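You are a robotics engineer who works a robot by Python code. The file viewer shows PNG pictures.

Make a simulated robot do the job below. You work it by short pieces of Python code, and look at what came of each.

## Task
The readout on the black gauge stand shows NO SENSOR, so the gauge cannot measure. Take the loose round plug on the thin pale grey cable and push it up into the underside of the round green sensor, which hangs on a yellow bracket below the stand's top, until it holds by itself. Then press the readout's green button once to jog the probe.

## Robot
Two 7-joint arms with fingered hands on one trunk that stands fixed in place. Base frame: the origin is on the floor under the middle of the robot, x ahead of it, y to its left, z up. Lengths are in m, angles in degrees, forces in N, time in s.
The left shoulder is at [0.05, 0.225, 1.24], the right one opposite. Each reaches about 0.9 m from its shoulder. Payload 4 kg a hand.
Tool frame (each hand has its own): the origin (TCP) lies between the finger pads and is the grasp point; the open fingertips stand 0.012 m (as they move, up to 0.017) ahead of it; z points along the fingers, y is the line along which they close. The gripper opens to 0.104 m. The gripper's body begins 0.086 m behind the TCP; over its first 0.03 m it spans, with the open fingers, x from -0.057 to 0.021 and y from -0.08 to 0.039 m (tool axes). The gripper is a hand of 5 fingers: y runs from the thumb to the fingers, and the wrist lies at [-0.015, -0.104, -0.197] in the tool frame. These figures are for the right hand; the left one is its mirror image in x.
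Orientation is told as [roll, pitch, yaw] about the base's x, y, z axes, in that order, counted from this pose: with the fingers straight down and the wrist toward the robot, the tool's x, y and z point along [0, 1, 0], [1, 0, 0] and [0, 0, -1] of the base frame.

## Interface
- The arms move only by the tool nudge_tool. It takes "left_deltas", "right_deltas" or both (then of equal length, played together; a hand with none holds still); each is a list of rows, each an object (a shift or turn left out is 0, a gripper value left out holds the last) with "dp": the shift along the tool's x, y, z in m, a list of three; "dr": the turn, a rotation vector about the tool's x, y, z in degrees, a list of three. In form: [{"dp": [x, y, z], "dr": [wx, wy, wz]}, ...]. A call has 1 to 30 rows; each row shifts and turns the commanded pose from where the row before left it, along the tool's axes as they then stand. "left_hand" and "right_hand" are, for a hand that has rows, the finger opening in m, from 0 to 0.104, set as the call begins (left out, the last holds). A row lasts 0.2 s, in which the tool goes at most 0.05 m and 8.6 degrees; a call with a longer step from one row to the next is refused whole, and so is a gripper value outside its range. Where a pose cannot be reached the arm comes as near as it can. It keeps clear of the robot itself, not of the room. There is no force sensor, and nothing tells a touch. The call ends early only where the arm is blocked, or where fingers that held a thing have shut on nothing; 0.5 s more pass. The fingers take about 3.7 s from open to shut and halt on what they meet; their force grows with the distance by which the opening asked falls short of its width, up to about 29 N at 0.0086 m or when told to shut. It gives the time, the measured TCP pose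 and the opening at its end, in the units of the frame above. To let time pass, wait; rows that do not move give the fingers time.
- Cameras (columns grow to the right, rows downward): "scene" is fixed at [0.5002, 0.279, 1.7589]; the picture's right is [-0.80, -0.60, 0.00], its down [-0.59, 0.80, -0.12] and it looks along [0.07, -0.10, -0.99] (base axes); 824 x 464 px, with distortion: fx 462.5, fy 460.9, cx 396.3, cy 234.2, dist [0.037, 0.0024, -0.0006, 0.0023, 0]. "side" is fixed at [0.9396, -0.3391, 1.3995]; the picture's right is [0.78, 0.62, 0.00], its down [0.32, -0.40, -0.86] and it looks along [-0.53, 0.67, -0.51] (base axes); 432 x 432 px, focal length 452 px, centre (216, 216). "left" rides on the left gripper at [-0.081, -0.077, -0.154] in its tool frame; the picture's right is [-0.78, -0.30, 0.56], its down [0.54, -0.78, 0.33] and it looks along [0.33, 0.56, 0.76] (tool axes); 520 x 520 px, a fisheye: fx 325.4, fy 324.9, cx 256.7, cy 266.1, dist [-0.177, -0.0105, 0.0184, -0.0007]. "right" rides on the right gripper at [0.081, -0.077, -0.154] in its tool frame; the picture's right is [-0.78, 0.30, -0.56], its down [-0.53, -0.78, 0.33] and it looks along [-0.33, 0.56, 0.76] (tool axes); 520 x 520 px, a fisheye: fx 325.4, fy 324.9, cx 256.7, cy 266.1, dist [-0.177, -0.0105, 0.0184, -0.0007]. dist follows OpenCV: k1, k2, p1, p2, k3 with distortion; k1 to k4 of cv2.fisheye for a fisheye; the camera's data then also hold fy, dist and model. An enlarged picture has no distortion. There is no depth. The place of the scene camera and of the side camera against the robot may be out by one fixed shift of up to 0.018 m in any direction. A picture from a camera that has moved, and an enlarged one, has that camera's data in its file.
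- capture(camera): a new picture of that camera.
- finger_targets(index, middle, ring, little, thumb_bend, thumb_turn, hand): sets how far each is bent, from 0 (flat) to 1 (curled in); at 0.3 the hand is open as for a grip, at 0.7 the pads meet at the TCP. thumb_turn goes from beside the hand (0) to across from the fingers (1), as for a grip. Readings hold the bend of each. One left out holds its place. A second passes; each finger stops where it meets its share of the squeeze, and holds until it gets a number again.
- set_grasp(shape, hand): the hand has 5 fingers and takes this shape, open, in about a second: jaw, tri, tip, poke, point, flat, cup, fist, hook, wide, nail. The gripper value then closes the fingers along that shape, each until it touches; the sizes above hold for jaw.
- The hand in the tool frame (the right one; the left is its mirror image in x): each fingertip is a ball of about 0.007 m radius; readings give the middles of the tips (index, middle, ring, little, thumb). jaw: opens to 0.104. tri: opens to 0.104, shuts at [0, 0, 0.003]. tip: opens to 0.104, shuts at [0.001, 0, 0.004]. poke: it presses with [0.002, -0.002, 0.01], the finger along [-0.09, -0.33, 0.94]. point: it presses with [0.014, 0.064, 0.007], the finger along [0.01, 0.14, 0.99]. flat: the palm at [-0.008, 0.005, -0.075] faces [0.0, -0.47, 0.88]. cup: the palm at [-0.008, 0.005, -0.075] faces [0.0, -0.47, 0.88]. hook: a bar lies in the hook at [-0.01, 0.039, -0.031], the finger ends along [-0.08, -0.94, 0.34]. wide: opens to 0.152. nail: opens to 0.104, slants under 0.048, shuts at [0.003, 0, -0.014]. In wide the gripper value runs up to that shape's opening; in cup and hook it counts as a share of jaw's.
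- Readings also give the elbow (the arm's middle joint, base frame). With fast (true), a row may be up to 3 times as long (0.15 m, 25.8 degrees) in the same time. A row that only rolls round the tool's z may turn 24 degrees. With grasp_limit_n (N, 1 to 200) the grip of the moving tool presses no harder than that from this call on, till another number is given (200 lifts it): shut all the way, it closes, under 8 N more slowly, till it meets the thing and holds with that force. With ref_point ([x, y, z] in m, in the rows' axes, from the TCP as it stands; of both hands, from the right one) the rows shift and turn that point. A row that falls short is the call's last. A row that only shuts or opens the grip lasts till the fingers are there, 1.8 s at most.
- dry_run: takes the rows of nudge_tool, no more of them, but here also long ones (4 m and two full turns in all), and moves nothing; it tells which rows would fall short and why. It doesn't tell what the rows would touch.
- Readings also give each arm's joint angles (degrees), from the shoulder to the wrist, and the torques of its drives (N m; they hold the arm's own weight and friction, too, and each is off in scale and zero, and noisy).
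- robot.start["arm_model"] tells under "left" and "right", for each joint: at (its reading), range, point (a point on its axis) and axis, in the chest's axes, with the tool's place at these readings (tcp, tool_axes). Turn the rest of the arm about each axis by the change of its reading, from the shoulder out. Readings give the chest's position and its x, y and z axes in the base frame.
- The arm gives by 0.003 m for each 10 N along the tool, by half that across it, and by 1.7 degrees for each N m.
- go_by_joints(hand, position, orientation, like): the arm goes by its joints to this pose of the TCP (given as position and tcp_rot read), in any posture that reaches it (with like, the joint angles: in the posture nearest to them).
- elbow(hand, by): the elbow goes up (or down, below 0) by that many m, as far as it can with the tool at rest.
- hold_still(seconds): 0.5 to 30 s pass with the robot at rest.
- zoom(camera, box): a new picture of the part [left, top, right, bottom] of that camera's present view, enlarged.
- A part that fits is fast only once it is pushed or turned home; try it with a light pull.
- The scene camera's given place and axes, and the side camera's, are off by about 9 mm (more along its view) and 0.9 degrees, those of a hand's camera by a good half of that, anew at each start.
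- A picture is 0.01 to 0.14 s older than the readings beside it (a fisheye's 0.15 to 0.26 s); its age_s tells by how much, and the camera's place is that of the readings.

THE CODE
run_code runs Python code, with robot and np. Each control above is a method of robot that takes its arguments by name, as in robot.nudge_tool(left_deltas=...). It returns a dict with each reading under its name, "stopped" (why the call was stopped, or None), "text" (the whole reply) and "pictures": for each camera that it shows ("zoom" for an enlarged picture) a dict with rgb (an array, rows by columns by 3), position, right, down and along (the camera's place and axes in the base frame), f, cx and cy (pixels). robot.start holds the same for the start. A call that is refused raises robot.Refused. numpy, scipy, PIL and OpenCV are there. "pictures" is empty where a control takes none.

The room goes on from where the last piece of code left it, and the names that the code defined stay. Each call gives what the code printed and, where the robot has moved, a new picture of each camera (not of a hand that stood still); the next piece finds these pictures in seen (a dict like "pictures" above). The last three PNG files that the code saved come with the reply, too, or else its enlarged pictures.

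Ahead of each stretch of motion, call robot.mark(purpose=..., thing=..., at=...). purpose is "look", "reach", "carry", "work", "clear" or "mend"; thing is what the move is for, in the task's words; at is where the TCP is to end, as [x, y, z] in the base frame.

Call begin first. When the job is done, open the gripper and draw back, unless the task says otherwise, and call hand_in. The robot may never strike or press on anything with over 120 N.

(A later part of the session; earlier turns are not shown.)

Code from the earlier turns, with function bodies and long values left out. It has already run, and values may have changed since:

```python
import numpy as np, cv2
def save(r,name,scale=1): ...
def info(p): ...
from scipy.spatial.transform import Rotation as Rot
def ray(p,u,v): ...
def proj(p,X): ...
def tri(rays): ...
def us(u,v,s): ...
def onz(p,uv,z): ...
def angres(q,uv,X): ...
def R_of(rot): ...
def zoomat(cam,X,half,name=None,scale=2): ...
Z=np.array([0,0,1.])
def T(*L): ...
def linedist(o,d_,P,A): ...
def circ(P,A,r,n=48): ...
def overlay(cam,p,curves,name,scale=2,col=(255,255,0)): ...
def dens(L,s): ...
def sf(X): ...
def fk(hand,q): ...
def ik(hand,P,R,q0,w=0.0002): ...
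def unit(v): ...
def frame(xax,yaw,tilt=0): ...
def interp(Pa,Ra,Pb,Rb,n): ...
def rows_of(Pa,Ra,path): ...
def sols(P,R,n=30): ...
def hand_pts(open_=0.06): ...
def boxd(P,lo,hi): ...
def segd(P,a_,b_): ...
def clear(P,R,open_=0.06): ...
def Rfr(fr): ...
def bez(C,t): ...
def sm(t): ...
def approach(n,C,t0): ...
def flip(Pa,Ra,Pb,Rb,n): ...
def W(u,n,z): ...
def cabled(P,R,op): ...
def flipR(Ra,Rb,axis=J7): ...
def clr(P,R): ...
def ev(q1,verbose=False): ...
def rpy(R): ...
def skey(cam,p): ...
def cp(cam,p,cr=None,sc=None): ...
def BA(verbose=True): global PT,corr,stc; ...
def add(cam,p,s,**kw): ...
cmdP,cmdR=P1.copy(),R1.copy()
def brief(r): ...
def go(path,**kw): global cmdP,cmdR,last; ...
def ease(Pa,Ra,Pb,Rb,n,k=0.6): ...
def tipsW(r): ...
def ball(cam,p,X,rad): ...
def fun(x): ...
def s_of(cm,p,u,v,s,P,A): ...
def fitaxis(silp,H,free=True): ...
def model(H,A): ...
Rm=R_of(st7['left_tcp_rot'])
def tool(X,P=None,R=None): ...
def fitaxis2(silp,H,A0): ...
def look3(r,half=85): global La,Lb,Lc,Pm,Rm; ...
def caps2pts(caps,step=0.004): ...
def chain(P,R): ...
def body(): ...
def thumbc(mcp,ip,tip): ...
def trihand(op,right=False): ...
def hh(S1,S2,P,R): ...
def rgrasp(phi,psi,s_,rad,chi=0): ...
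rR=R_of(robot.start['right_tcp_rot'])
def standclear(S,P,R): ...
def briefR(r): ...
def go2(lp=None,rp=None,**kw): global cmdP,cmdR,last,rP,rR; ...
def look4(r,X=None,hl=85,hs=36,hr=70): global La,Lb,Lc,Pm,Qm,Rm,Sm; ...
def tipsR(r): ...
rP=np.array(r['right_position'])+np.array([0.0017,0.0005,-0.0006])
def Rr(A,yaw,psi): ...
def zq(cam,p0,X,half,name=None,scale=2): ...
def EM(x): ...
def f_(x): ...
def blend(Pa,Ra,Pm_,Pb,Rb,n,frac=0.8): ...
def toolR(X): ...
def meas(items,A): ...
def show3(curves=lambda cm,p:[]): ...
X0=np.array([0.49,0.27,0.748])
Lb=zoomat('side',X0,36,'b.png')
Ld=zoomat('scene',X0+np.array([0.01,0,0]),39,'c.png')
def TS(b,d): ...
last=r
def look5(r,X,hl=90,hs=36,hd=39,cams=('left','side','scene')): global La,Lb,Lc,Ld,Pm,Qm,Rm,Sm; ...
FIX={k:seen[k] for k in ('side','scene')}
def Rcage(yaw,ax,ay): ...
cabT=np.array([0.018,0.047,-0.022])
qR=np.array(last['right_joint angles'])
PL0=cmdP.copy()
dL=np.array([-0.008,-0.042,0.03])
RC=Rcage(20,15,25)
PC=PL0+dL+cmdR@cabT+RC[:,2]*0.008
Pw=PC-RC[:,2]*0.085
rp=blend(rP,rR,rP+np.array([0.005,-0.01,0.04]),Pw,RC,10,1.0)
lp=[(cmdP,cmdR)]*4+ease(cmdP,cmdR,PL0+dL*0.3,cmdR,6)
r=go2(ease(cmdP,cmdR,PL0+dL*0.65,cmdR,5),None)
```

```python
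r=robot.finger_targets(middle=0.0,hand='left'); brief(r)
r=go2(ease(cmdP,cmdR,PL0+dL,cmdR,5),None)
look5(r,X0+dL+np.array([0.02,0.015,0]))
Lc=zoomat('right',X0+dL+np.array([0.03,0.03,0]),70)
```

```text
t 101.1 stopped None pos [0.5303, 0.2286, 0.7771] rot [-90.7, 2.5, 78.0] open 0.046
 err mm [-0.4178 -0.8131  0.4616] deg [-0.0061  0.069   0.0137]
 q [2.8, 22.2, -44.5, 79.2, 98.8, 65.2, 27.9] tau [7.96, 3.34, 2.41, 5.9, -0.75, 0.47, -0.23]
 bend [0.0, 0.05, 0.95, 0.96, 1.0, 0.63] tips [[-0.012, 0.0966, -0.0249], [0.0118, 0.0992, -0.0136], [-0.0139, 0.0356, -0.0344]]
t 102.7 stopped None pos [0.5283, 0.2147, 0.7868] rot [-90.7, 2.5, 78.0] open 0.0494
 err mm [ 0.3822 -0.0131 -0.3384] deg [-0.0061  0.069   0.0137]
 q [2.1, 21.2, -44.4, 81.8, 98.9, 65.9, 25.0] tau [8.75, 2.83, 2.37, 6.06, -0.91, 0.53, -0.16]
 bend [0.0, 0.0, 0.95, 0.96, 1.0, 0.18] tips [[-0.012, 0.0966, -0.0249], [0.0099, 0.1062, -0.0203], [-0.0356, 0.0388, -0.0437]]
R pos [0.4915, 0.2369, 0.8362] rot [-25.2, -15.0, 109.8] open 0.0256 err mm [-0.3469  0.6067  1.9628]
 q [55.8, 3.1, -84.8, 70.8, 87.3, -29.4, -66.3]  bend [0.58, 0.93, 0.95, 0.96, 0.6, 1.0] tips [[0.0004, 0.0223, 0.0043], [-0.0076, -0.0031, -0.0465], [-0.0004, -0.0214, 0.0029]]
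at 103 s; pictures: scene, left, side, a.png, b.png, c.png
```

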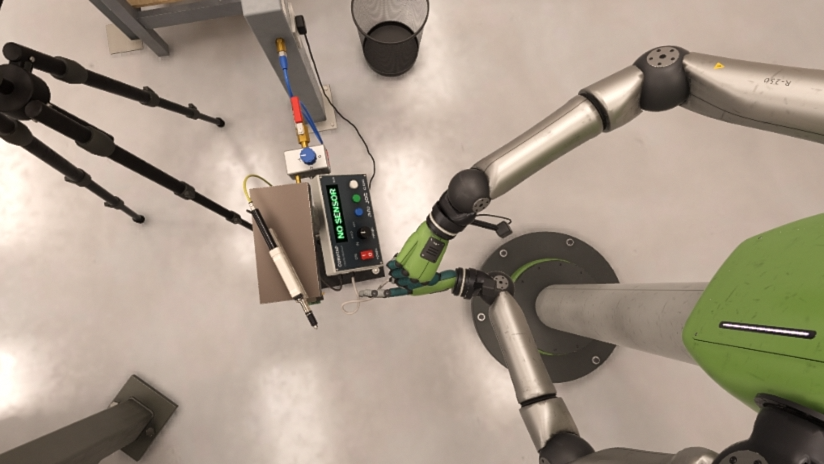

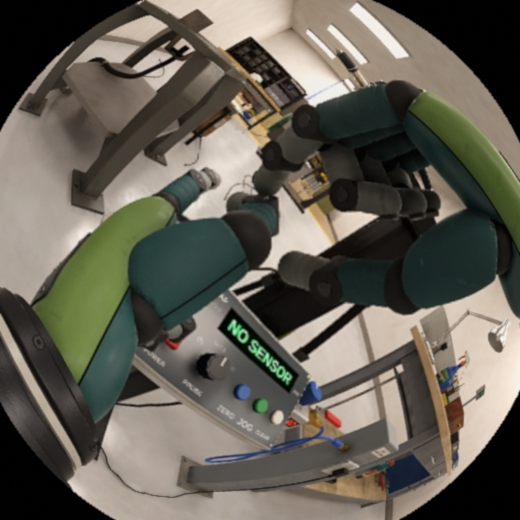

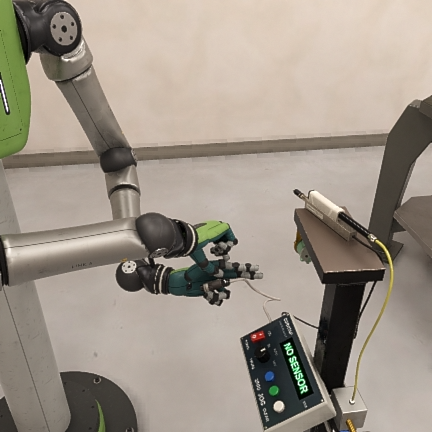

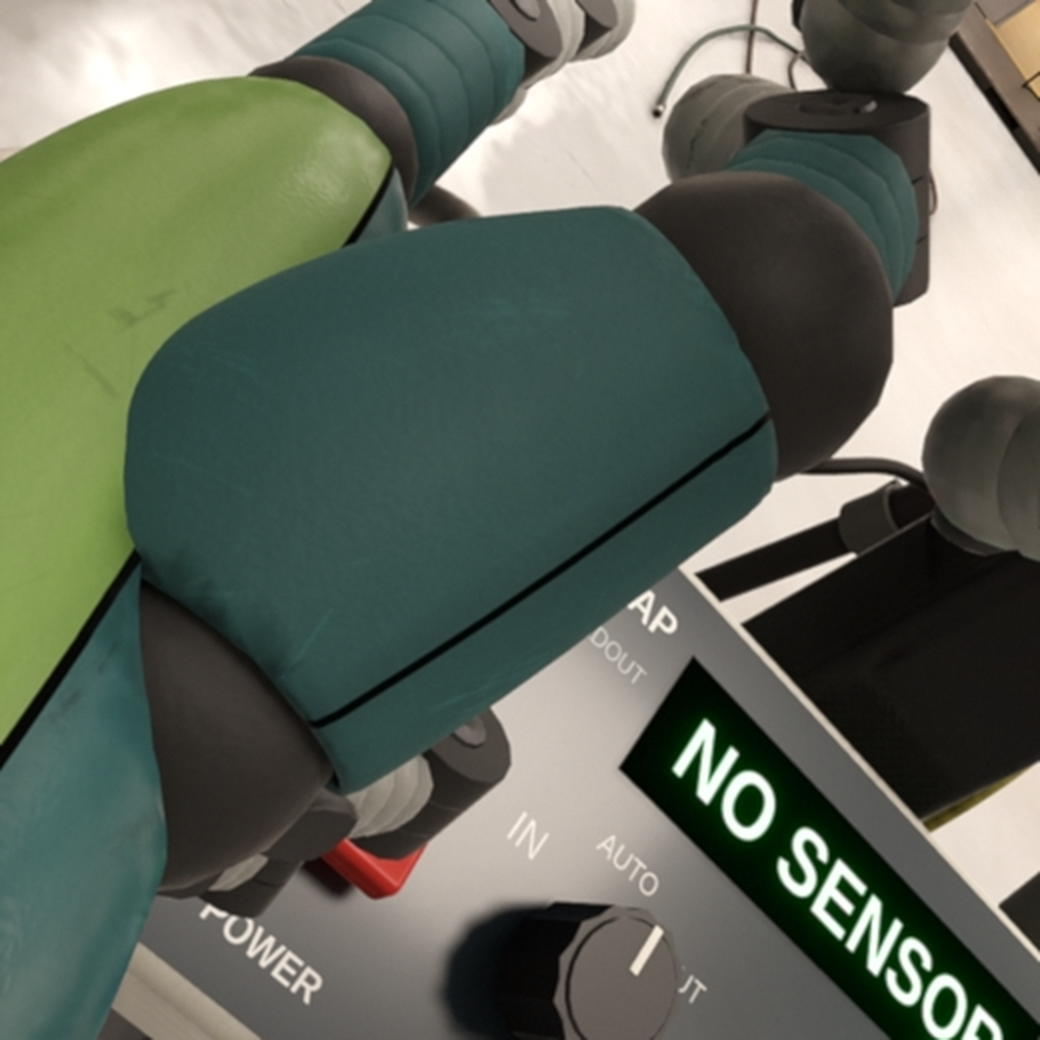

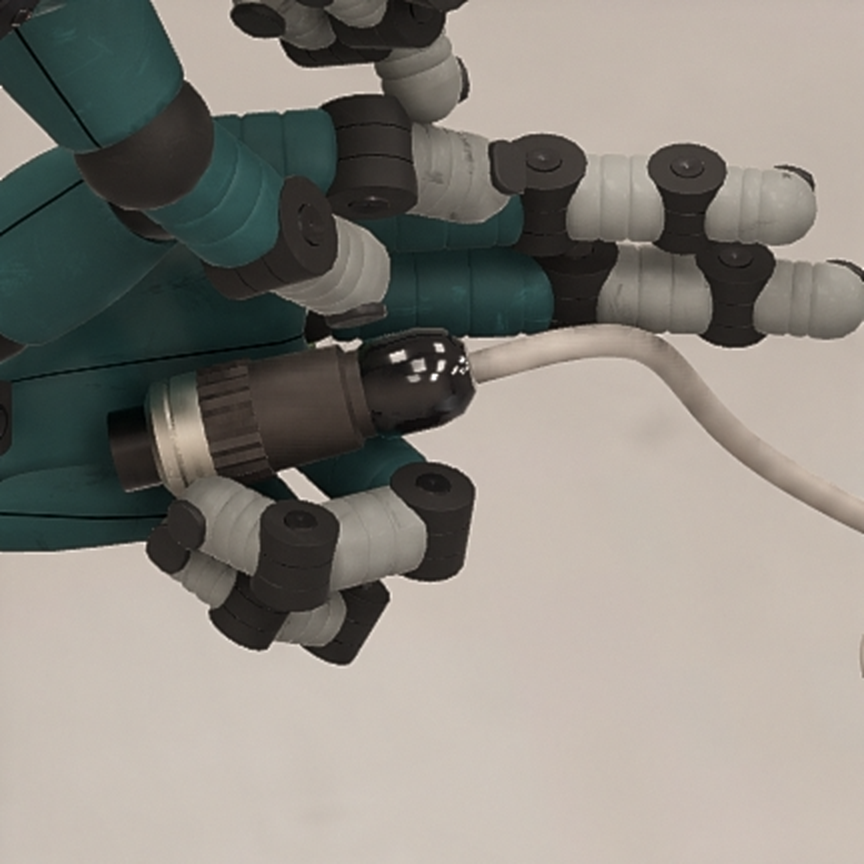

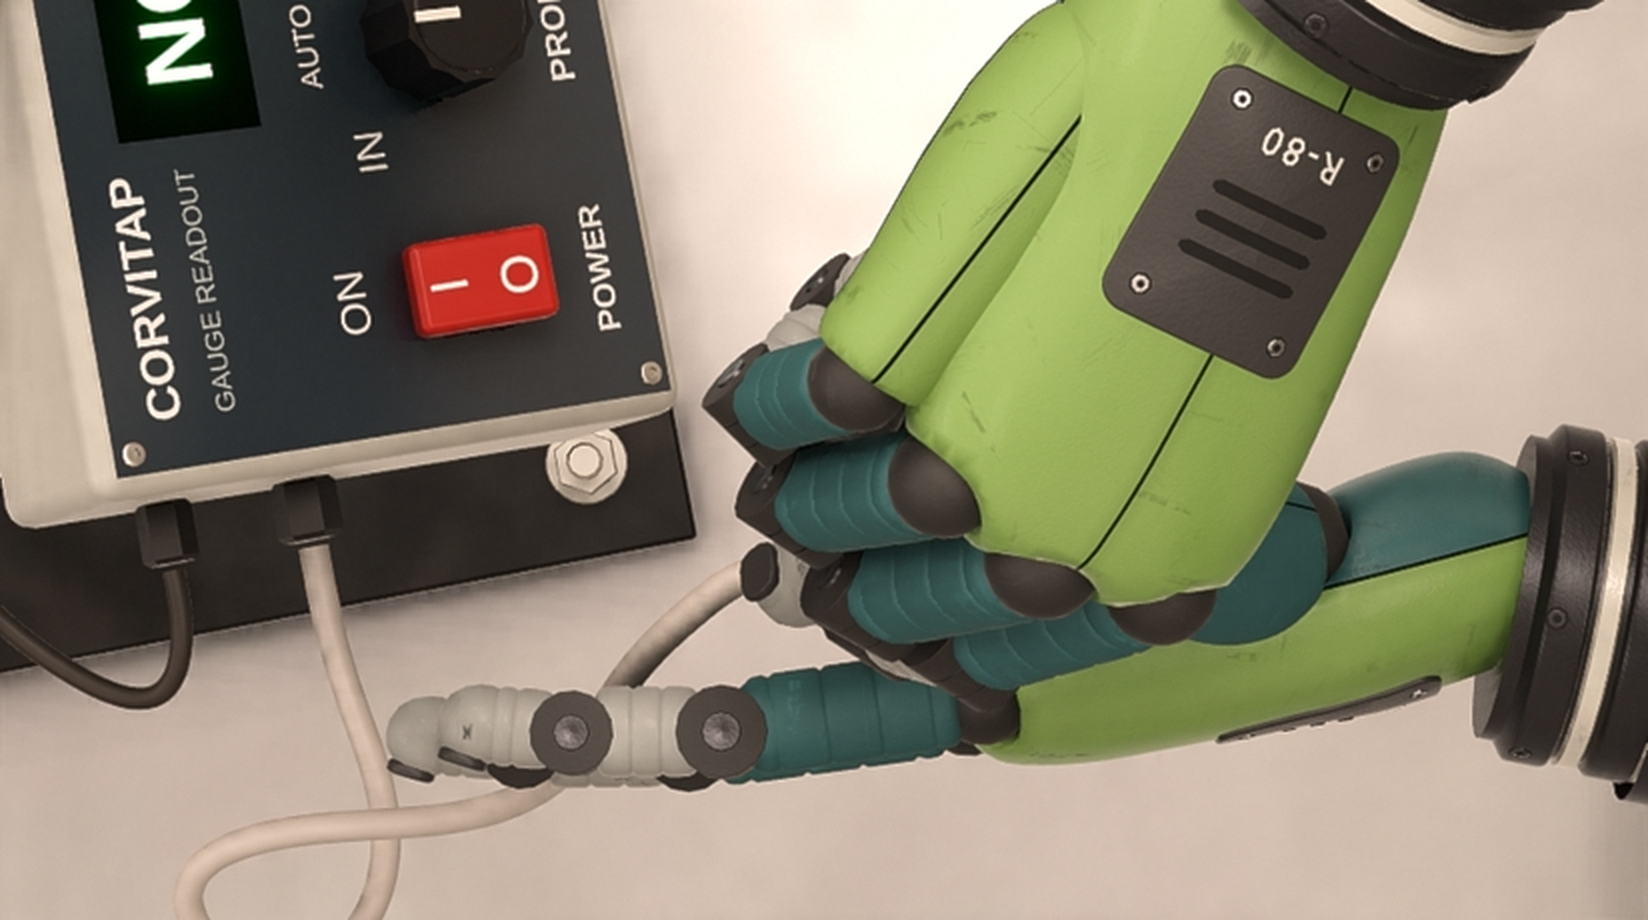

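```python
st19=last
Lc=zoomat('right',X0+dL+np.array([0.01,0.01,0]),70)
p2=dict(Lc); p2['rgb']=np.uint8(255*(Lc['rgb']/255.)**0.7); save(p2,'c.png',2)
Le=zq('side',FIX['side'],np.array([0.52,0.29,0.75]),60,'b.png')
```

```text
at 103 s; pictures: c.png, b.png
```

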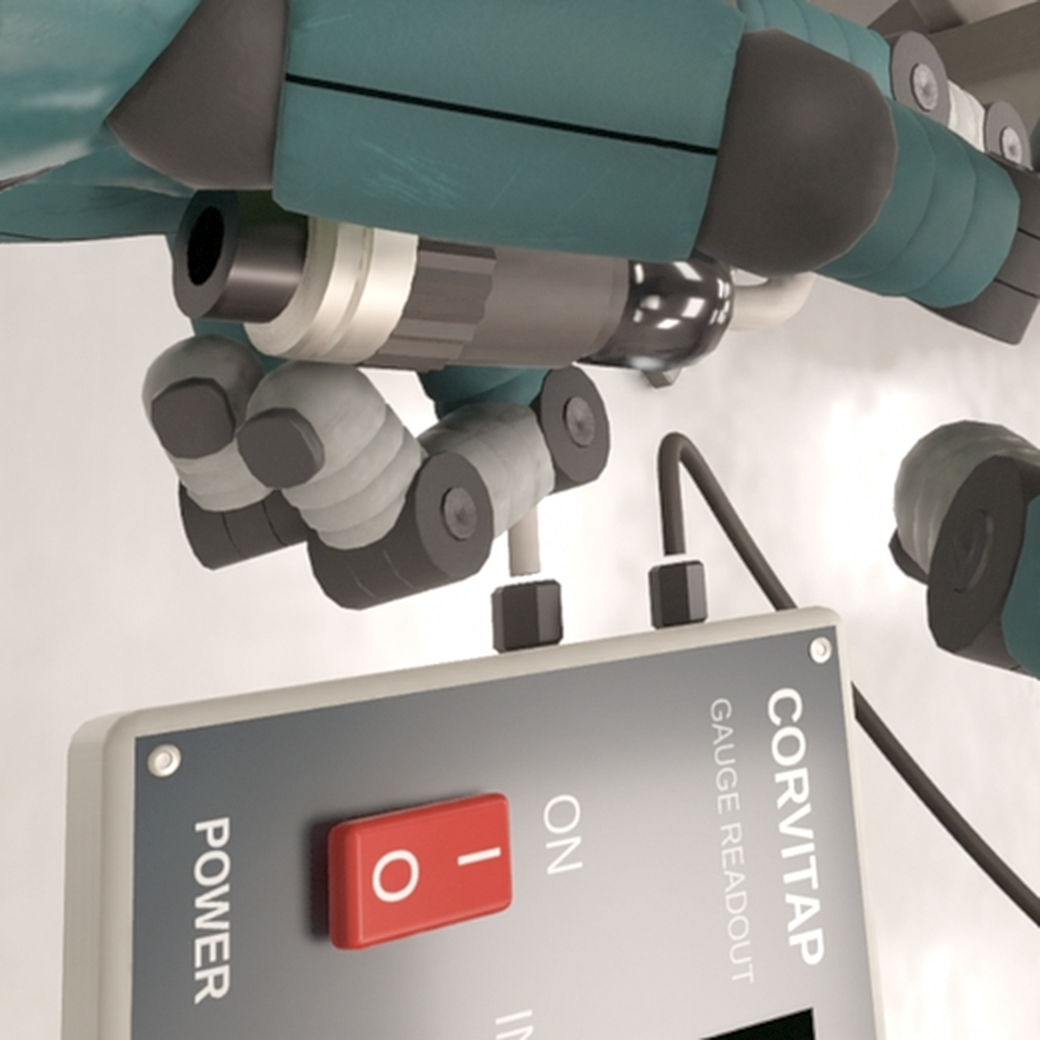

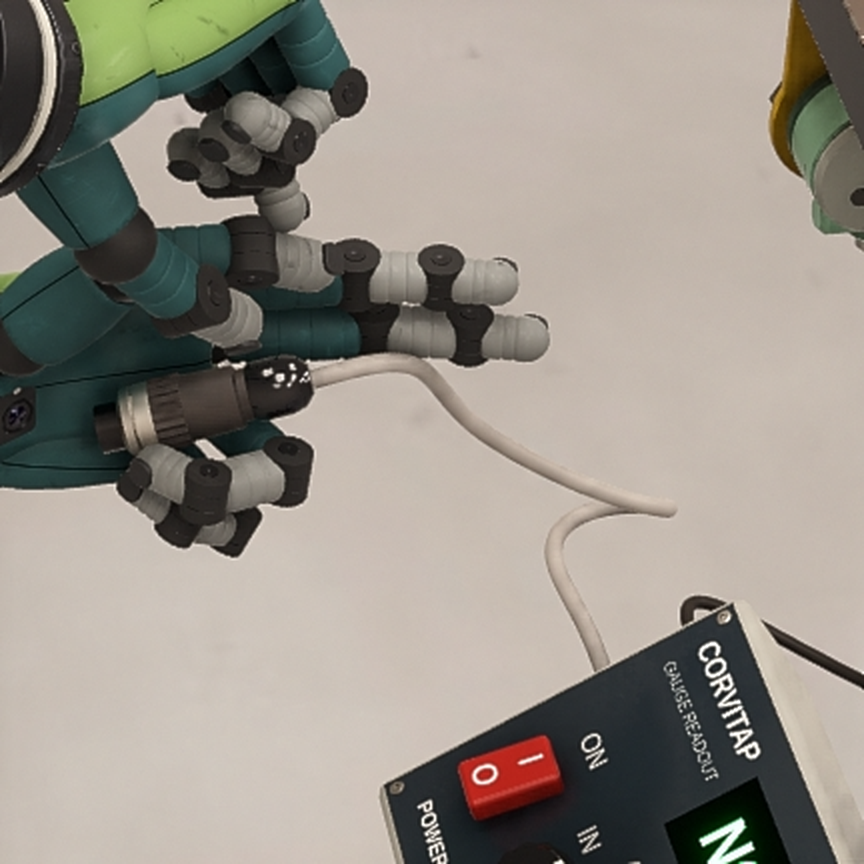

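```python
Hn,e=T(('side',Lb,116,452,2),('right',Lc,205,250,2)); print('nose',Hn,tool(Hn)*1000,e)
sil=[('side',Lb,130,409,2,'n'),('side',Lb,142,489,2,'n'),('side',Lb,185,373,2,'c'),('side',Lb,300,351,2,'b'),('side',Lb,320,458,2,'b'),('side',Lb,390,333,2,'o'),('side',Lb,405,433,2,'o'),
('right',Lc,520,366,2,'b'),('right',Lc,635,369,2,'o'),('right',Lc,235,321,2,'n'),('right',Lc,340,364,2,'c')]
H19,A19=fitaxis2(sil,Hn,unit(np.array([-0.7,-0.7,0]))); print(H19,A19,tool(H19)*1000,Rm.T@A19,tool(H19-A19*0.065)*1000)
def curve3(cmA,pA,uvA,cmB,pB,uvB):
    # points on cable seen in A, matched against polyline in B
    uvB=np.array(uvB,float); tt=np.linspace(0,len(uvB)-1,400); D=np.stack([np.interp(tt,np.arange(len(uvB)),uvB[:,i]) for i in (0,1)],1)
    RB=[ray(cp(cmB,pB),*us(*uv,2)) for uv in D]; out=[]
    for uv in uvA:
        ra=ray(cp(cmA,pA),*us(*uv,2)); c=[tri([ra,rb]) for rb in RB]; i=int(np.argmin([x[1][0] for x in c])); out.append(c[i][0]); print(uv,D[i].round(),c[i][0].round(4),(tool(c[i][0])*1000).round(1),round(c[i][1][0]*1000,2))
    return np.array(out)
CB=curve3('scene',Ld,[(735,582),(700,603),(665,632),(635,663),(615,685),(535,795),(480,812)],'side',Lb,[(474,366),(520,355),(570,344),(620,340),(655,348),(685,380),(720,425),(780,470),(860,515)])
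```

```text
nose [0.449  0.22   0.7614] [ 24.9204 -10.1396 -79.0059] [0.0001 0.0001]
[-0.44  0.15 -0.01 -0.09 -0.11  0.1   0.08 -0.17  0.2  -0.4  -0.16  0.29 -0.09]
[0.4489 0.2202 0.7611] [-0.7129 -0.6563 -0.247 ] [ 25.1817 -10.0495 -79.1301] [ 0.2743 -0.7787 -0.5643] [  7.3514  40.5641 -42.4512]
(735, 582) [527. 353.] [0.5024 0.2695 0.7791] [  5.1  48.5 -36.8] 0.04
(700, 603) [562. 346.] [0.5053 0.2761 0.7781] [  5.9  55.6 -35.4] 0.0
(665, 632) [596. 342.] [0.5073 0.2838 0.775 ] [  8.6  63.6 -35. ] 0.02
(635, 663) [626. 341.] [0.5085 0.2913 0.7709] [ 12.4  71.4 -35.5] 0.02
(615, 685) [645. 346.] [0.5091 0.2965 0.7668] [ 16.2  76.9 -36. ] 0.01
(535, 795) [722. 427.] [0.5101 0.322  0.7315] [ 50.4 103.5 -40.7] 0.03
(480, 812) [776. 467.] [0.5168 0.3311 0.719 ] [ 62.4 114.3 -36.2] 0.03
at 103 s; pictures: none, as the robot has not moved
```

```python
def tiphand(op):
    y=op/2+0.007; k=(y-0.013)/0.046
    C=body()
    C+=chain([[-0.008,0.032,-0.080],[-0.004,0.036+0.5*(y-0.0174),-0.0335],[-0.002,y+0.0115,-0.0085],[-0.0005,y,0.004]],[.0105,.0088,.008,.007])
    C+=chain([[0.008,0.031,-0.081],[0.009,0.026,-0.031],[0.009,-0.001,-0.029],[0.008,-0.003,-0.047]],[.0105,.0088,.008,.007])
    C+=thumbc([-0.002,-0.034-0.011*k,-0.048-0.005*k],[0,-0.02-0.035*k,-0.015-0.003*k],[0,-y-0.001,0.003])
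    S=caps2pts(C,0.003); S[:,0]*=-1; return S
def plugcaps(H,A): return [(H-A*0.012,H-A*0.022,.0106,.011),(H-A*0.03,H-A*0.04,.0096,.0096),(H-A*0.048,H-A*0.0563,.0087,.0087)]
def leftnow(H,A):
    C=body()
    C+=chain([[-0.010,0.032,-0.080],[-0.011,0.066,-0.052],[-0.012,0.0966,-0.025]],[.0105,.009,.007])
    C+=chain([[0.008,0.034,-0.080],[0.009,0.072,-0.050],[0.010,0.106,-0.020]],[.0105,.009,.007])
    C+=thumbc([-0.004,-0.013,-0.049],[-0.009,0.016,-0.034],[-0.011,0.0357,-0.034])
    return caps2pts(C+plugcaps(H,A),0.003)
Ht,At=tool(H19),Rm.T@A19
SLt=leftnow(Ht,At)
cabt=np.array([Ht-At*0.065]+[tool(x) for x in CB[:5]])
aL=np.array([0,0.777,0.63]); lL=np.array([0,0.63,-0.777]); upL=np.array([-1.,0,0])
def Rrel(yaw,ax,ay):
    R0=np.stack([-aL,lL,-upL],1)
    return Rot.from_rotvec(aL*np.radians(ax)).as_matrix()@R0@Rot.from_euler('z',-yaw,degrees=True).as_matrix()@Rot.from_euler('y',-ay,degrees=True).as_matrix()
print(np.linalg.det(Rrel(0,0,0)),Rrel(0,30,20)[:,2])
op=0.02
for ci in (1,2):
  for ax in (40,50,60,70,80):
    for ay in (15,30):
      R=Rrel(0,ax,ay); res=[]
      for dep in (0.002,0.004,0.006,0.008):
        P=cabt[ci]-R@np.array([0,op/2-0.004,0.004-dep])
        d,a_,b_=hh(SLt,tiphand(op),P,R); res.append(round(d*1000,1))
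      print(ci,ax,ay,res,(a_*1000).round(),(b_*1000).round())
```

```text
1.000629 [ 0.8137  0.5617 -0.1496]
1 40 15 [np.float64(-4.7), np.float64(-6.2), np.float64(-7.5), np.float64(-9.0)] [-11.  60. -57.] [ 2. 28. -8.]
1 40 30 [np.float64(-5.6), np.float64(-7.0), np.float64(-8.3), np.float64(-9.7)] [-11.  60. -57.] [ 2. 28. -8.]
1 50 15 [np.float64(-1.6), np.float64(-3.1), np.float64(-4.4), np.float64(-5.9)] [-11.  60. -57.] [ 2. 26. -6.]
1 50 30 [np.float64(-3.8), np.float64(-4.9), np.float64(-5.8), np.float64(-6.7)] [-11.  32. -34.] [ -9.   9. -30.]
1 60 15 [np.float64(-0.2), np.float64(-0.7), np.float64(-2.2), np.float64(-3.5)] [-11.  63. -54.] [ 1. 22. -1.]
1 60 30 [np.float64(-3.3), np.float64(-4.2), np.float64(-5.0), np.float64(-5.9)] [-11.  32. -34.] [ -9.  12. -30.]
1 70 15 [np.float64(-3.3), np.float64(-2.8), np.float64(-2.3), np.float64(-2.1)] [-11.  63. -54.] [ 1. 19.  2.]
1 70 30 [np.float64(-3.0), np.float64(-3.1), np.float64(-3.9), np.float64(-4.7)] [-10.  29. -34.] [ -9.  16. -30.]
1 80 15 [np.float64(-6.0), np.float64(-5.6), np.float64(-5.1), np.float64(-4.6)] [-11.  36. -34.] [  2.  30. -15.]
1 80 30 [np.float64(-6.0), np.float64(-5.5), np.float64(-5.0), np.float64(-4.4)] [-11.  36. -34.] [  3.  31. -18.]
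2 40 15 [np.float64(-7.9), np.float64(-9.3), np.float64(-10.6), np.float64(-12.2)] [-11.  66. -52.] [ 2. 28. -8.]
2 40 30 [np.float64(-8.9), np.float64(-10.3), np.float64(-11.6), np.float64(-12.6)] [-11.  66. -52.] [ 2. 28. -8.]
2 50 15 [np.float64(-4.8), np.float64(-6.2), np.float64(-7.7), np.float64(-9.2)] [-11.  66. -52.] [ 2. 26. -6.]
2 50 30 [np.float64(-5.4), np.float64(-6.8), np.float64(-8.2), np.float64(-9.6)] [-11.  66. -52.] [ 2. 26. -6.]
2 60 15 [np.float64(-2.3), np.float64(-3.7), np.float64(-5.1), np.float64(-6.6)] [-11.  66. -52.] [ 1. 24. -4.]
2 60 30 [np.float64(-2.7), np.float64(-4.0), np.float64(-5.5), np.float64(-6.8)] [-11.  66. -52.] [ 1. 24. -4.]
2 70 15 [np.float64(-0.3), np.float64(-1.8), np.float64(-3.3), np.float64(-4.7)] [-11.  68. -50.] [ 1. 22. -1.]
2 70 30 [np.float64(-1.4), np.float64(-1.9), np.float64(-3.2), np.float64(-4.7)] [-11.  68. -50.] [ 1. 22. -1.]
2 80 15 [np.float64(-2.9), np.float64(-2.6), np.float64(-2.2), np.float64(-3.6)] [-11.  68. -50.] [ 0. 17.  4.]
2 80 30 [np.float64(-4.6), np.float64(-4.2), np.float64(-3.7), np.float64(-3.1)] [-11.  36. -34.] [  3.  32. -21.]
at 103 s; pictures: none, as the robot has not moved
```

```python
r=robot.finger_targets(index=0.0,middle=0.0,ring=0.965,little=0.975,thumb_bend=1.0,thumb_turn=1.0,hand='left'); last=r; brief(r); print(r['left_fingertips'])
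look5(r,H19-A19*0.035,hl=70,cams=('right','side','scene'))
```

```text
t 104.0 stopped None pos [0.5285, 0.2146, 0.7868] rot [-90.8, 2.5, 78.0] open 0.0492
 err mm [ 0.5822 -0.1131 -0.3384] deg [-0.0268 -0.0287  0.018 ]
 q [2.2, 21.2, -44.4, 81.6, 98.9, 65.9, 25.1] tau [8.48, 2.98, 2.68, 6.31, -0.89, 0.91, -0.25]
 bend [0.0, 0.0, 0.95, 0.98, 1.0, 0.2] tips [[-0.012, 0.0966, -0.0249], [0.0099, 0.1062, -0.0203], [-0.0356, 0.0388, -0.0437]]
[[-0.012, 0.0966, -0.0249], [0.0099, 0.1062, -0.0203], [0.0255, -0.0114, -0.0544], [0.0338, -0.0119, -0.0629], [-0.0356, 0.0388, -0.0437]]
at 104 s; pictures: scene, side, a.png, b.png, c.png
```

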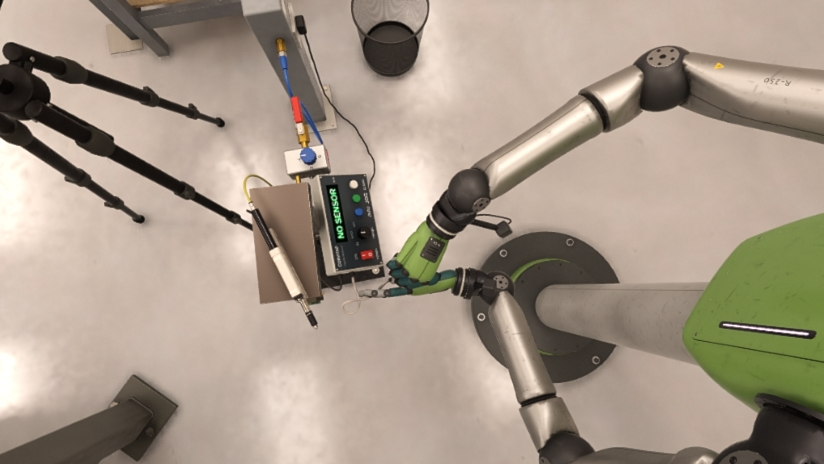

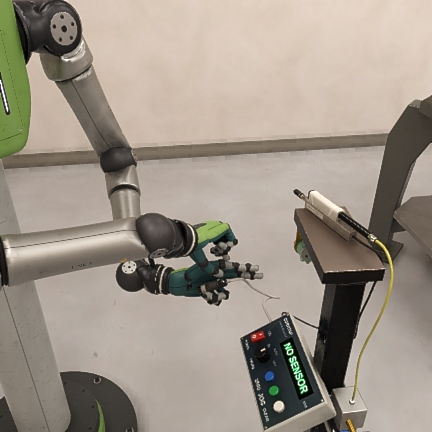

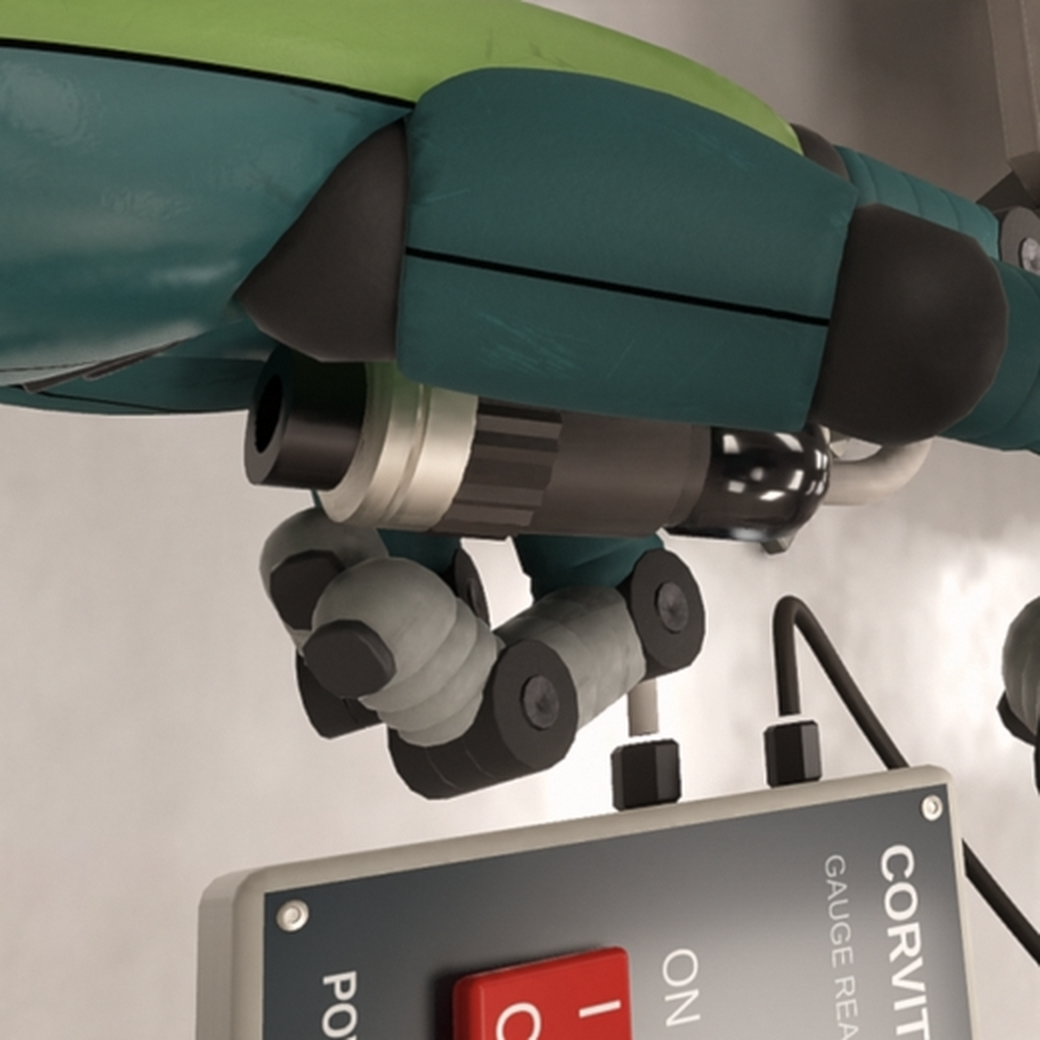

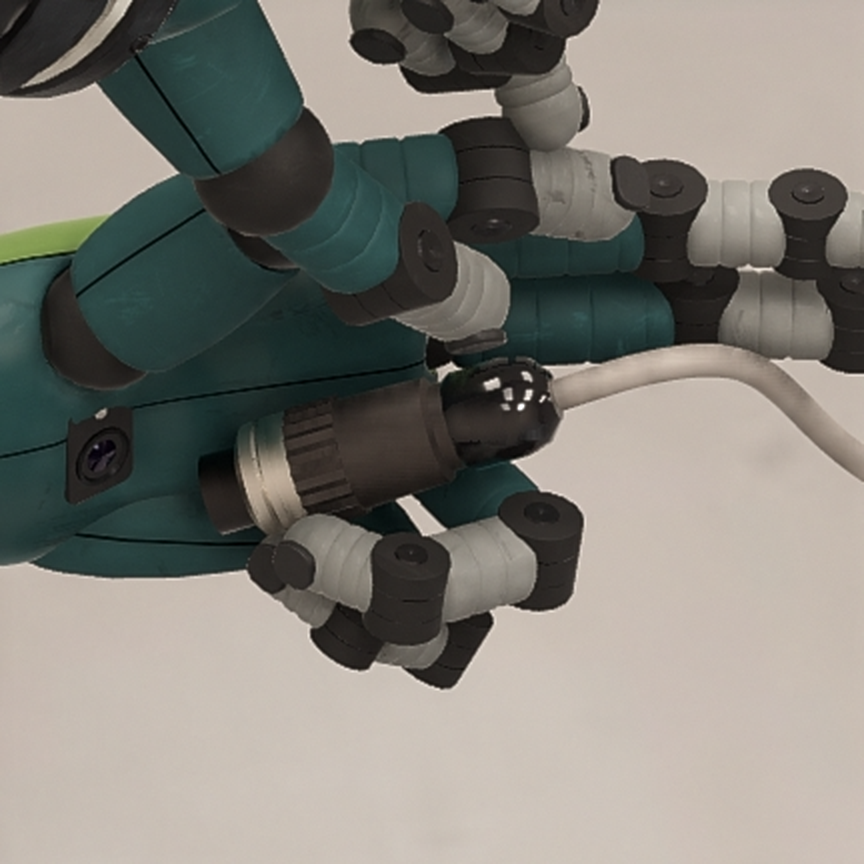

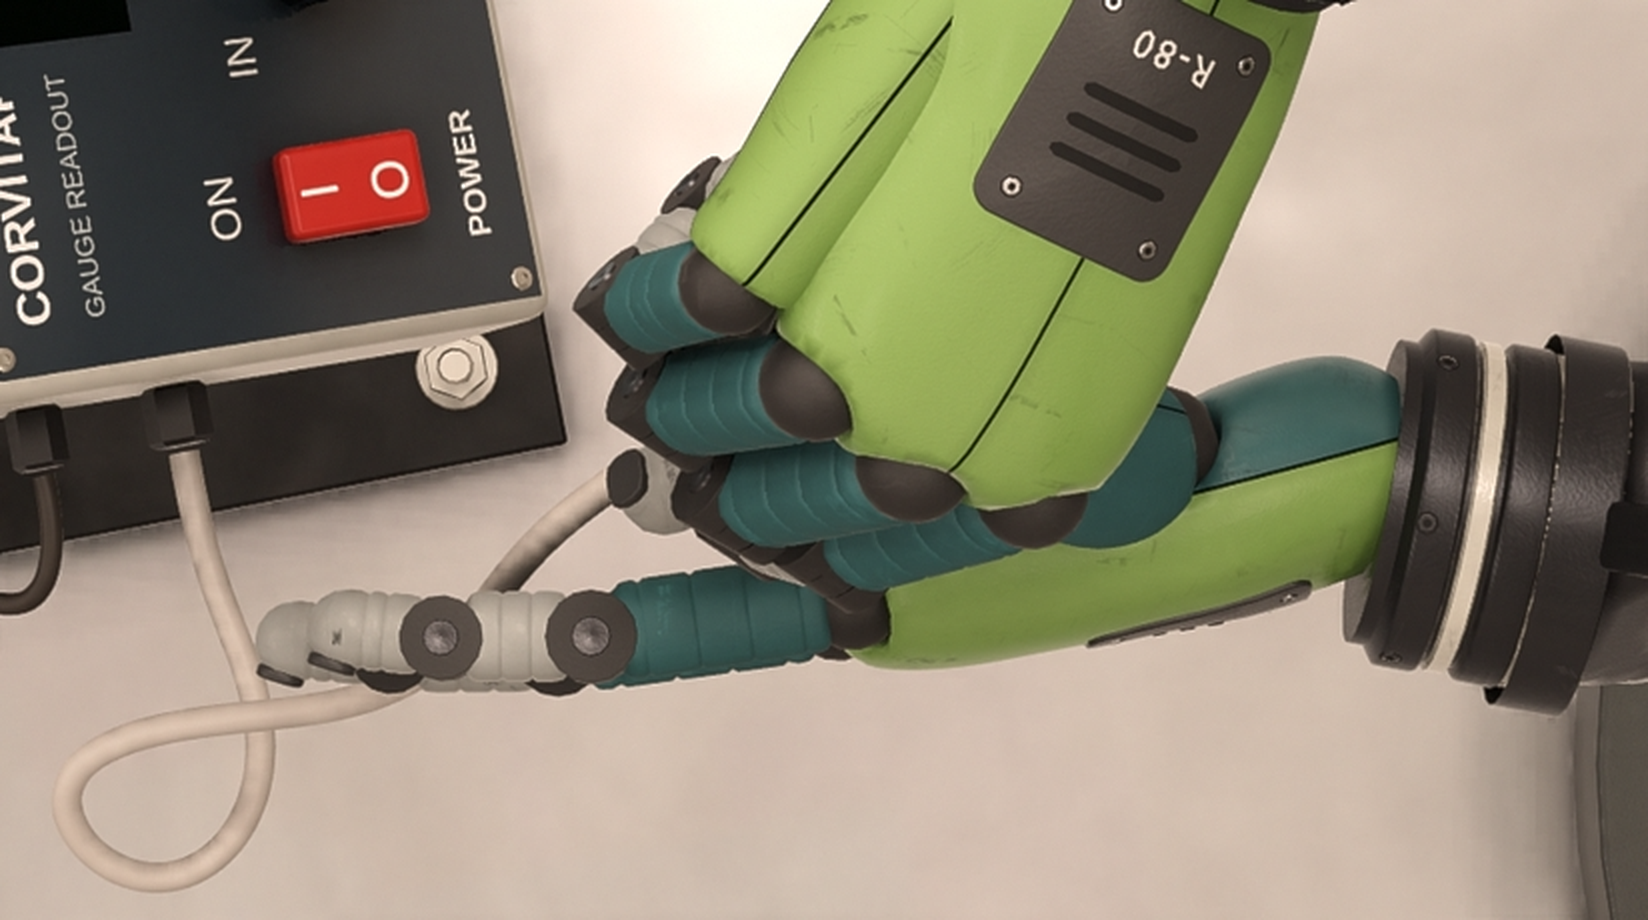

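```python
print(last['text'][-600:])
r=robot.finger_targets(ring=1.0,little=1.0,thumb_bend=0.97,thumb_turn=1.0,hand='left'); last=r; brief(r); print(r['left_fingertips']); briefR(r)
look5(r,H19-A19*0.035,hl=70,cams=('right','side','left'))
```

```text
073]
right_position: [0.4918, 0.2366, 0.836]
right_tcp_rot: [-25.2, -15.1, 109.8]
right_opening: 0.0256
right_shape: tip
right_bend: [0.59, 0.93, 0.95, 0.96, 0.6, 1.0]
right_fingertips: [[0.0, 0.0208, 0.0041], [-0.0076, -0.0031, -0.0465], [-0.0252, -0.0067, -0.0551], [-0.0369, -0.0087, -0.0619], [-0.0004, -0.0214, 0.0029]]
right_joint angles: [55.8, 3.1, -84.7, 70.7, 87.4, -29.4, -66.5]
right_joint torques: [26.54, -3.03, 4.15, 2.87, 0.32, 0.58, -0.45]
right_elbow: [0.3391, -0.225, 1.0439]
chest position: [0.0001, -0.0007, 1.2404]
chest axes: [[1.0, 0.0, 0.0], [0.0, 1.0, 0.0], [0.0, 0.0, 1.0]]
t 105.3 stopped None pos [0.5283, 0.2147, 0.7868] rot [-91.0, 2.6, 77.9] open 0.0512
 err mm [ 0.3822 -0.0131 -0.3384] deg [-0.1664 -0.2032 -0.0731]
 q [2.2, 21.2, -44.4, 81.6, 98.7, 66.0, 25.4] tau [9.45, 2.58, 3.13, 6.77, -1.37, 0.87, -0.17]
 bend [0.0, 0.0, 1.0, 1.0, 1.0, 0.21] tips [[-0.012, 0.0966, -0.0249], [0.0099, 0.1062, -0.0203], [-0.0372, 0.0383, -0.0406]]
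[[-0.012, 0.0966, -0.0249], [0.0099, 0.1062, -0.0203], [0.0253, -0.0102, -0.0632], [0.0375, -0.0077, -0.0671], [-0.0372, 0.0383, -0.0406]]
R pos [0.4929, 0.2364, 0.8371] rot [-25.3, -15.1, 109.8] open 0.0253 err mm [1.0531 0.1067 2.8628]
 q [55.8, 3.1, -84.7, 70.8, 87.4, -29.4, -66.4]  bend [0.6, 0.93, 0.95, 0.96, 0.6, 1.0] tips [[-0.0001, 0.0194, 0.0037], [-0.0076, -0.0031, -0.0465], [-0.0004, -0.0214, 0.0029]]
at 106 s; pictures: scene, side, a.png, b.png, c.png
```

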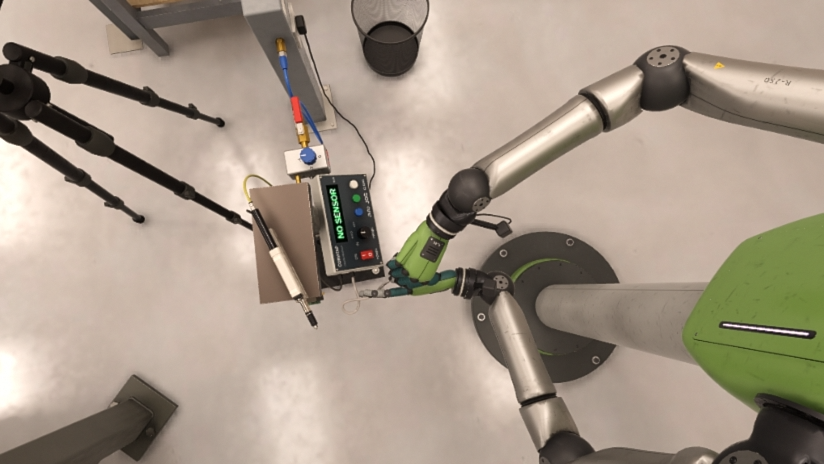

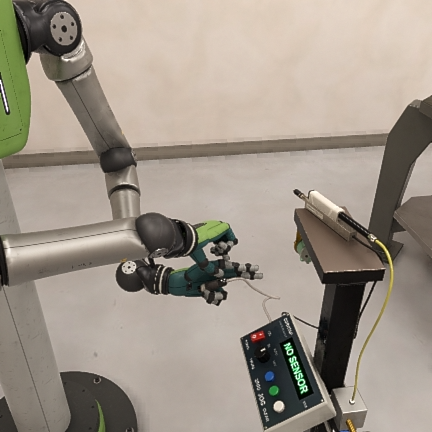

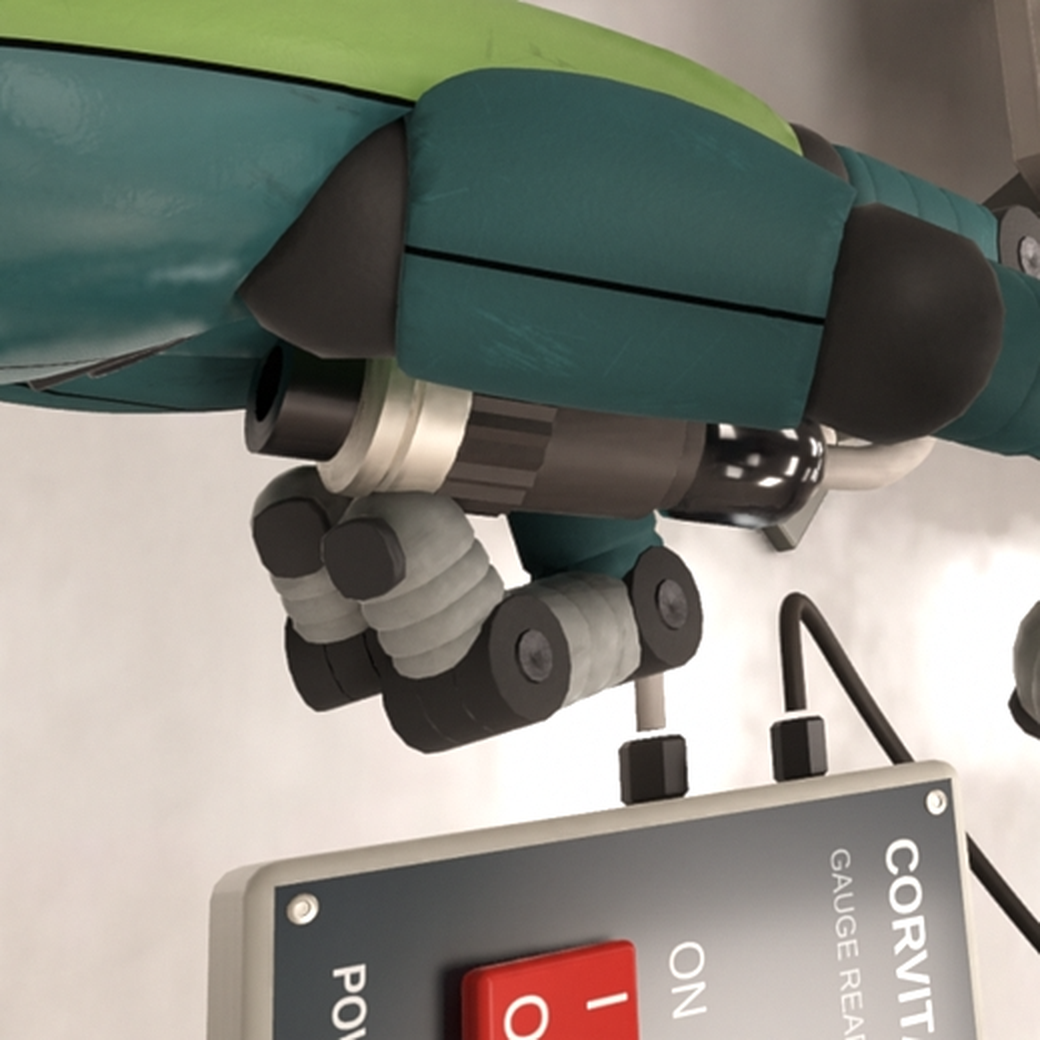

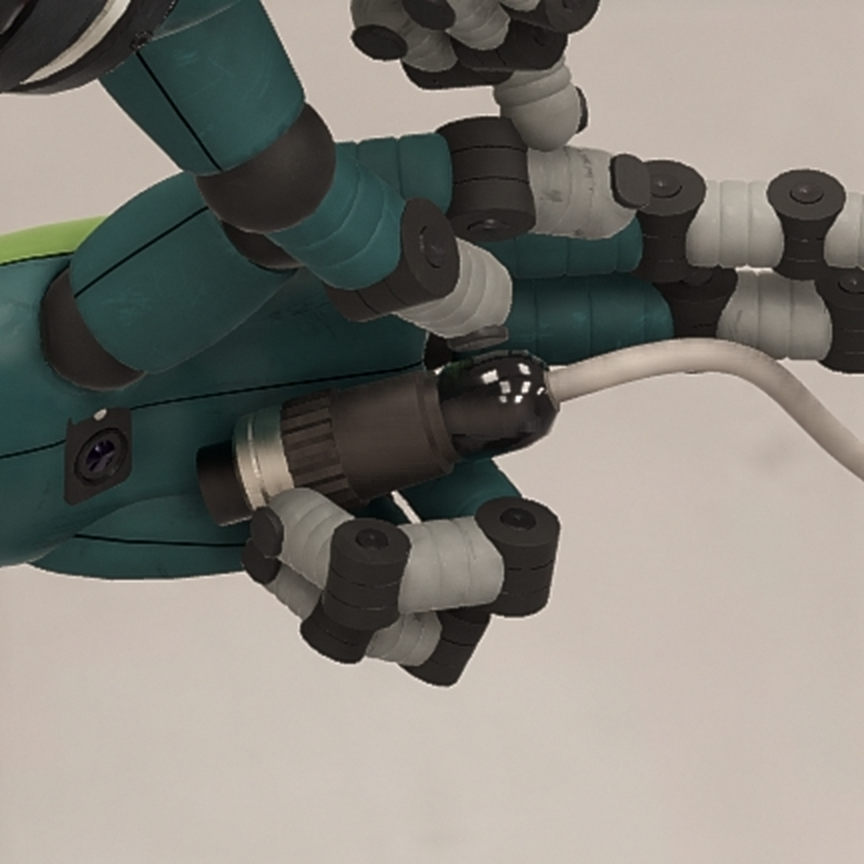

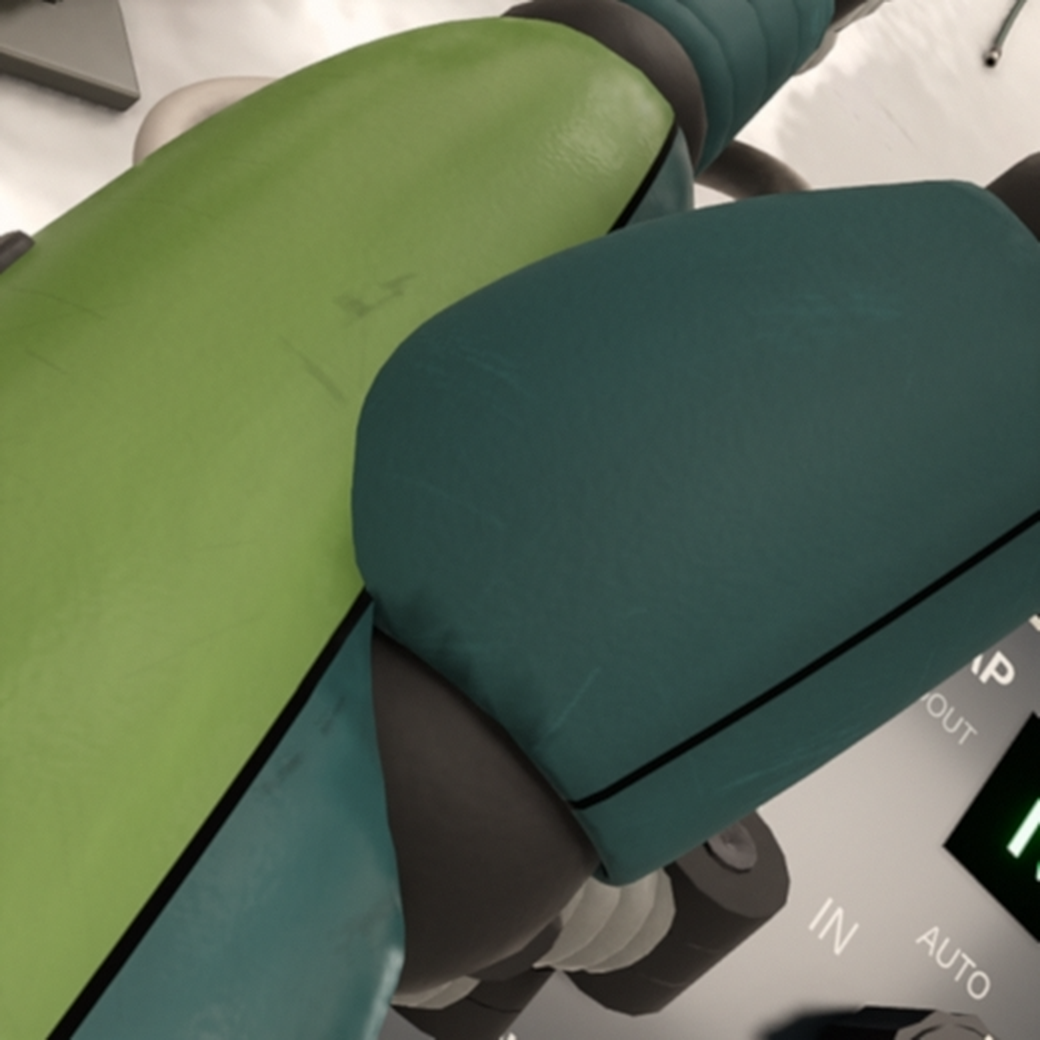

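```python
st20=last
Hn,e=T(('side',Lb,204,485,2),('right',Lc,268,392,2)); print('nose',tool(Hn)*1000,e)
Tn,e=T(('side',Lb,555,383,2),('right',Lc,815,466,2)); print('tail',tool(Tn)*1000,e)
tailT=np.array([0.006,0.040,-0.043]); noseT=tool(Hn)
def RLp(head,sup,pitch=0):
    a=np.array([np.cos(np.radians(head)),np.sin(np.radians(head)),0]); l=np.cross(Z,a)
    B=np.stack([a,l,Z],1)@np.stack([unit(aL),unit(lL),upL],1).T
    return Rot.from_rotvec(-l*np.radians(pitch)).as_matrix()@Rot.from_rotvec(-a*np.radians(sup)).as_matrix()@B
RL1=RLp(52,55); print(np.linalg.det(RL1),RL1@-lL)
def refpath(Pa,Ra,ref,Xb,Rb,n):
    return [(X-R@ref,R) for X,R in ease(Pa+Ra@ref,Ra,np.array(Xb),Rb,n)]
lp=[(cmdP,cmdR)]+refpath(cmdP,cmdR,tailT,[0.425,0.28,0.82],RL1,14)
Pw2=np.array([0.475,0.255,0.895]); Rw2=Rcage(20,18,15)
rp=blend(rP,rR,rP+np.array([0,0,0.06]),Pw2,Rw2,8,1.0)+[(Pw2,Rw2)]*7
SLt=np.vstack([leftnow(noseT,unit(noseT-tailT)),caps2pts(thumbc([-0.04,-0.012,-0.062],[-0.04,0.02,-0.045],[-0.037,0.038,-0.041]))])
for (P,R),(P2,R2) in zip(lp,rp):
    S=SLt.copy(); S[:,:3]=P+S[:,:3]@R.T; print(round(hh(S,tiphand(0.026),P2,R2)[0],3),end=' ')
print(ik('left',*lp[-1],np.array(last['left_joint angles'])))
d=robot.dry_run(left_deltas=rows_of(cmdP,cmdR,lp),right_deltas=rows_of(rP,rR,rp)); print(d['text'])
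```

```text
nose [ 28.1271 -13.5716 -84.1117] [0. 0.]
tail [  4.4815  33.94   -45.0845] [0.0002 0.0002]
1.0000000000000004 [ 0.4521 -0.3532  0.8194]
0.01 0.023 0.035 0.042 0.045 0.046 0.045 0.046 0.048 0.052 0.055 0.054 0.055 0.056 0.057 (array([ -3.0875,  17.445 , -41.1432,  87.4724,  88.6721,  87.1731,  71.3561]), np.float64(7.70662246638955e-05))
every row is in reach
left fingertips at the last pose, as now bent (base frame): [[0.438, 0.34, 0.813], [0.458, 0.338, 0.799], [0.414, 0.224, 0.823], [0.418, 0.218, 0.813], [0.399, 0.299, 0.848]]
right fingertips at the last pose, as now bent (base frame): [[0.469, 0.274, 0.898], [0.477, 0.237, 0.94], [0.493, 0.234, 0.95], [0.503, 0.234, 0.959], [0.482, 0.237, 0.886]]
at 106 s; pictures: scene, side
```

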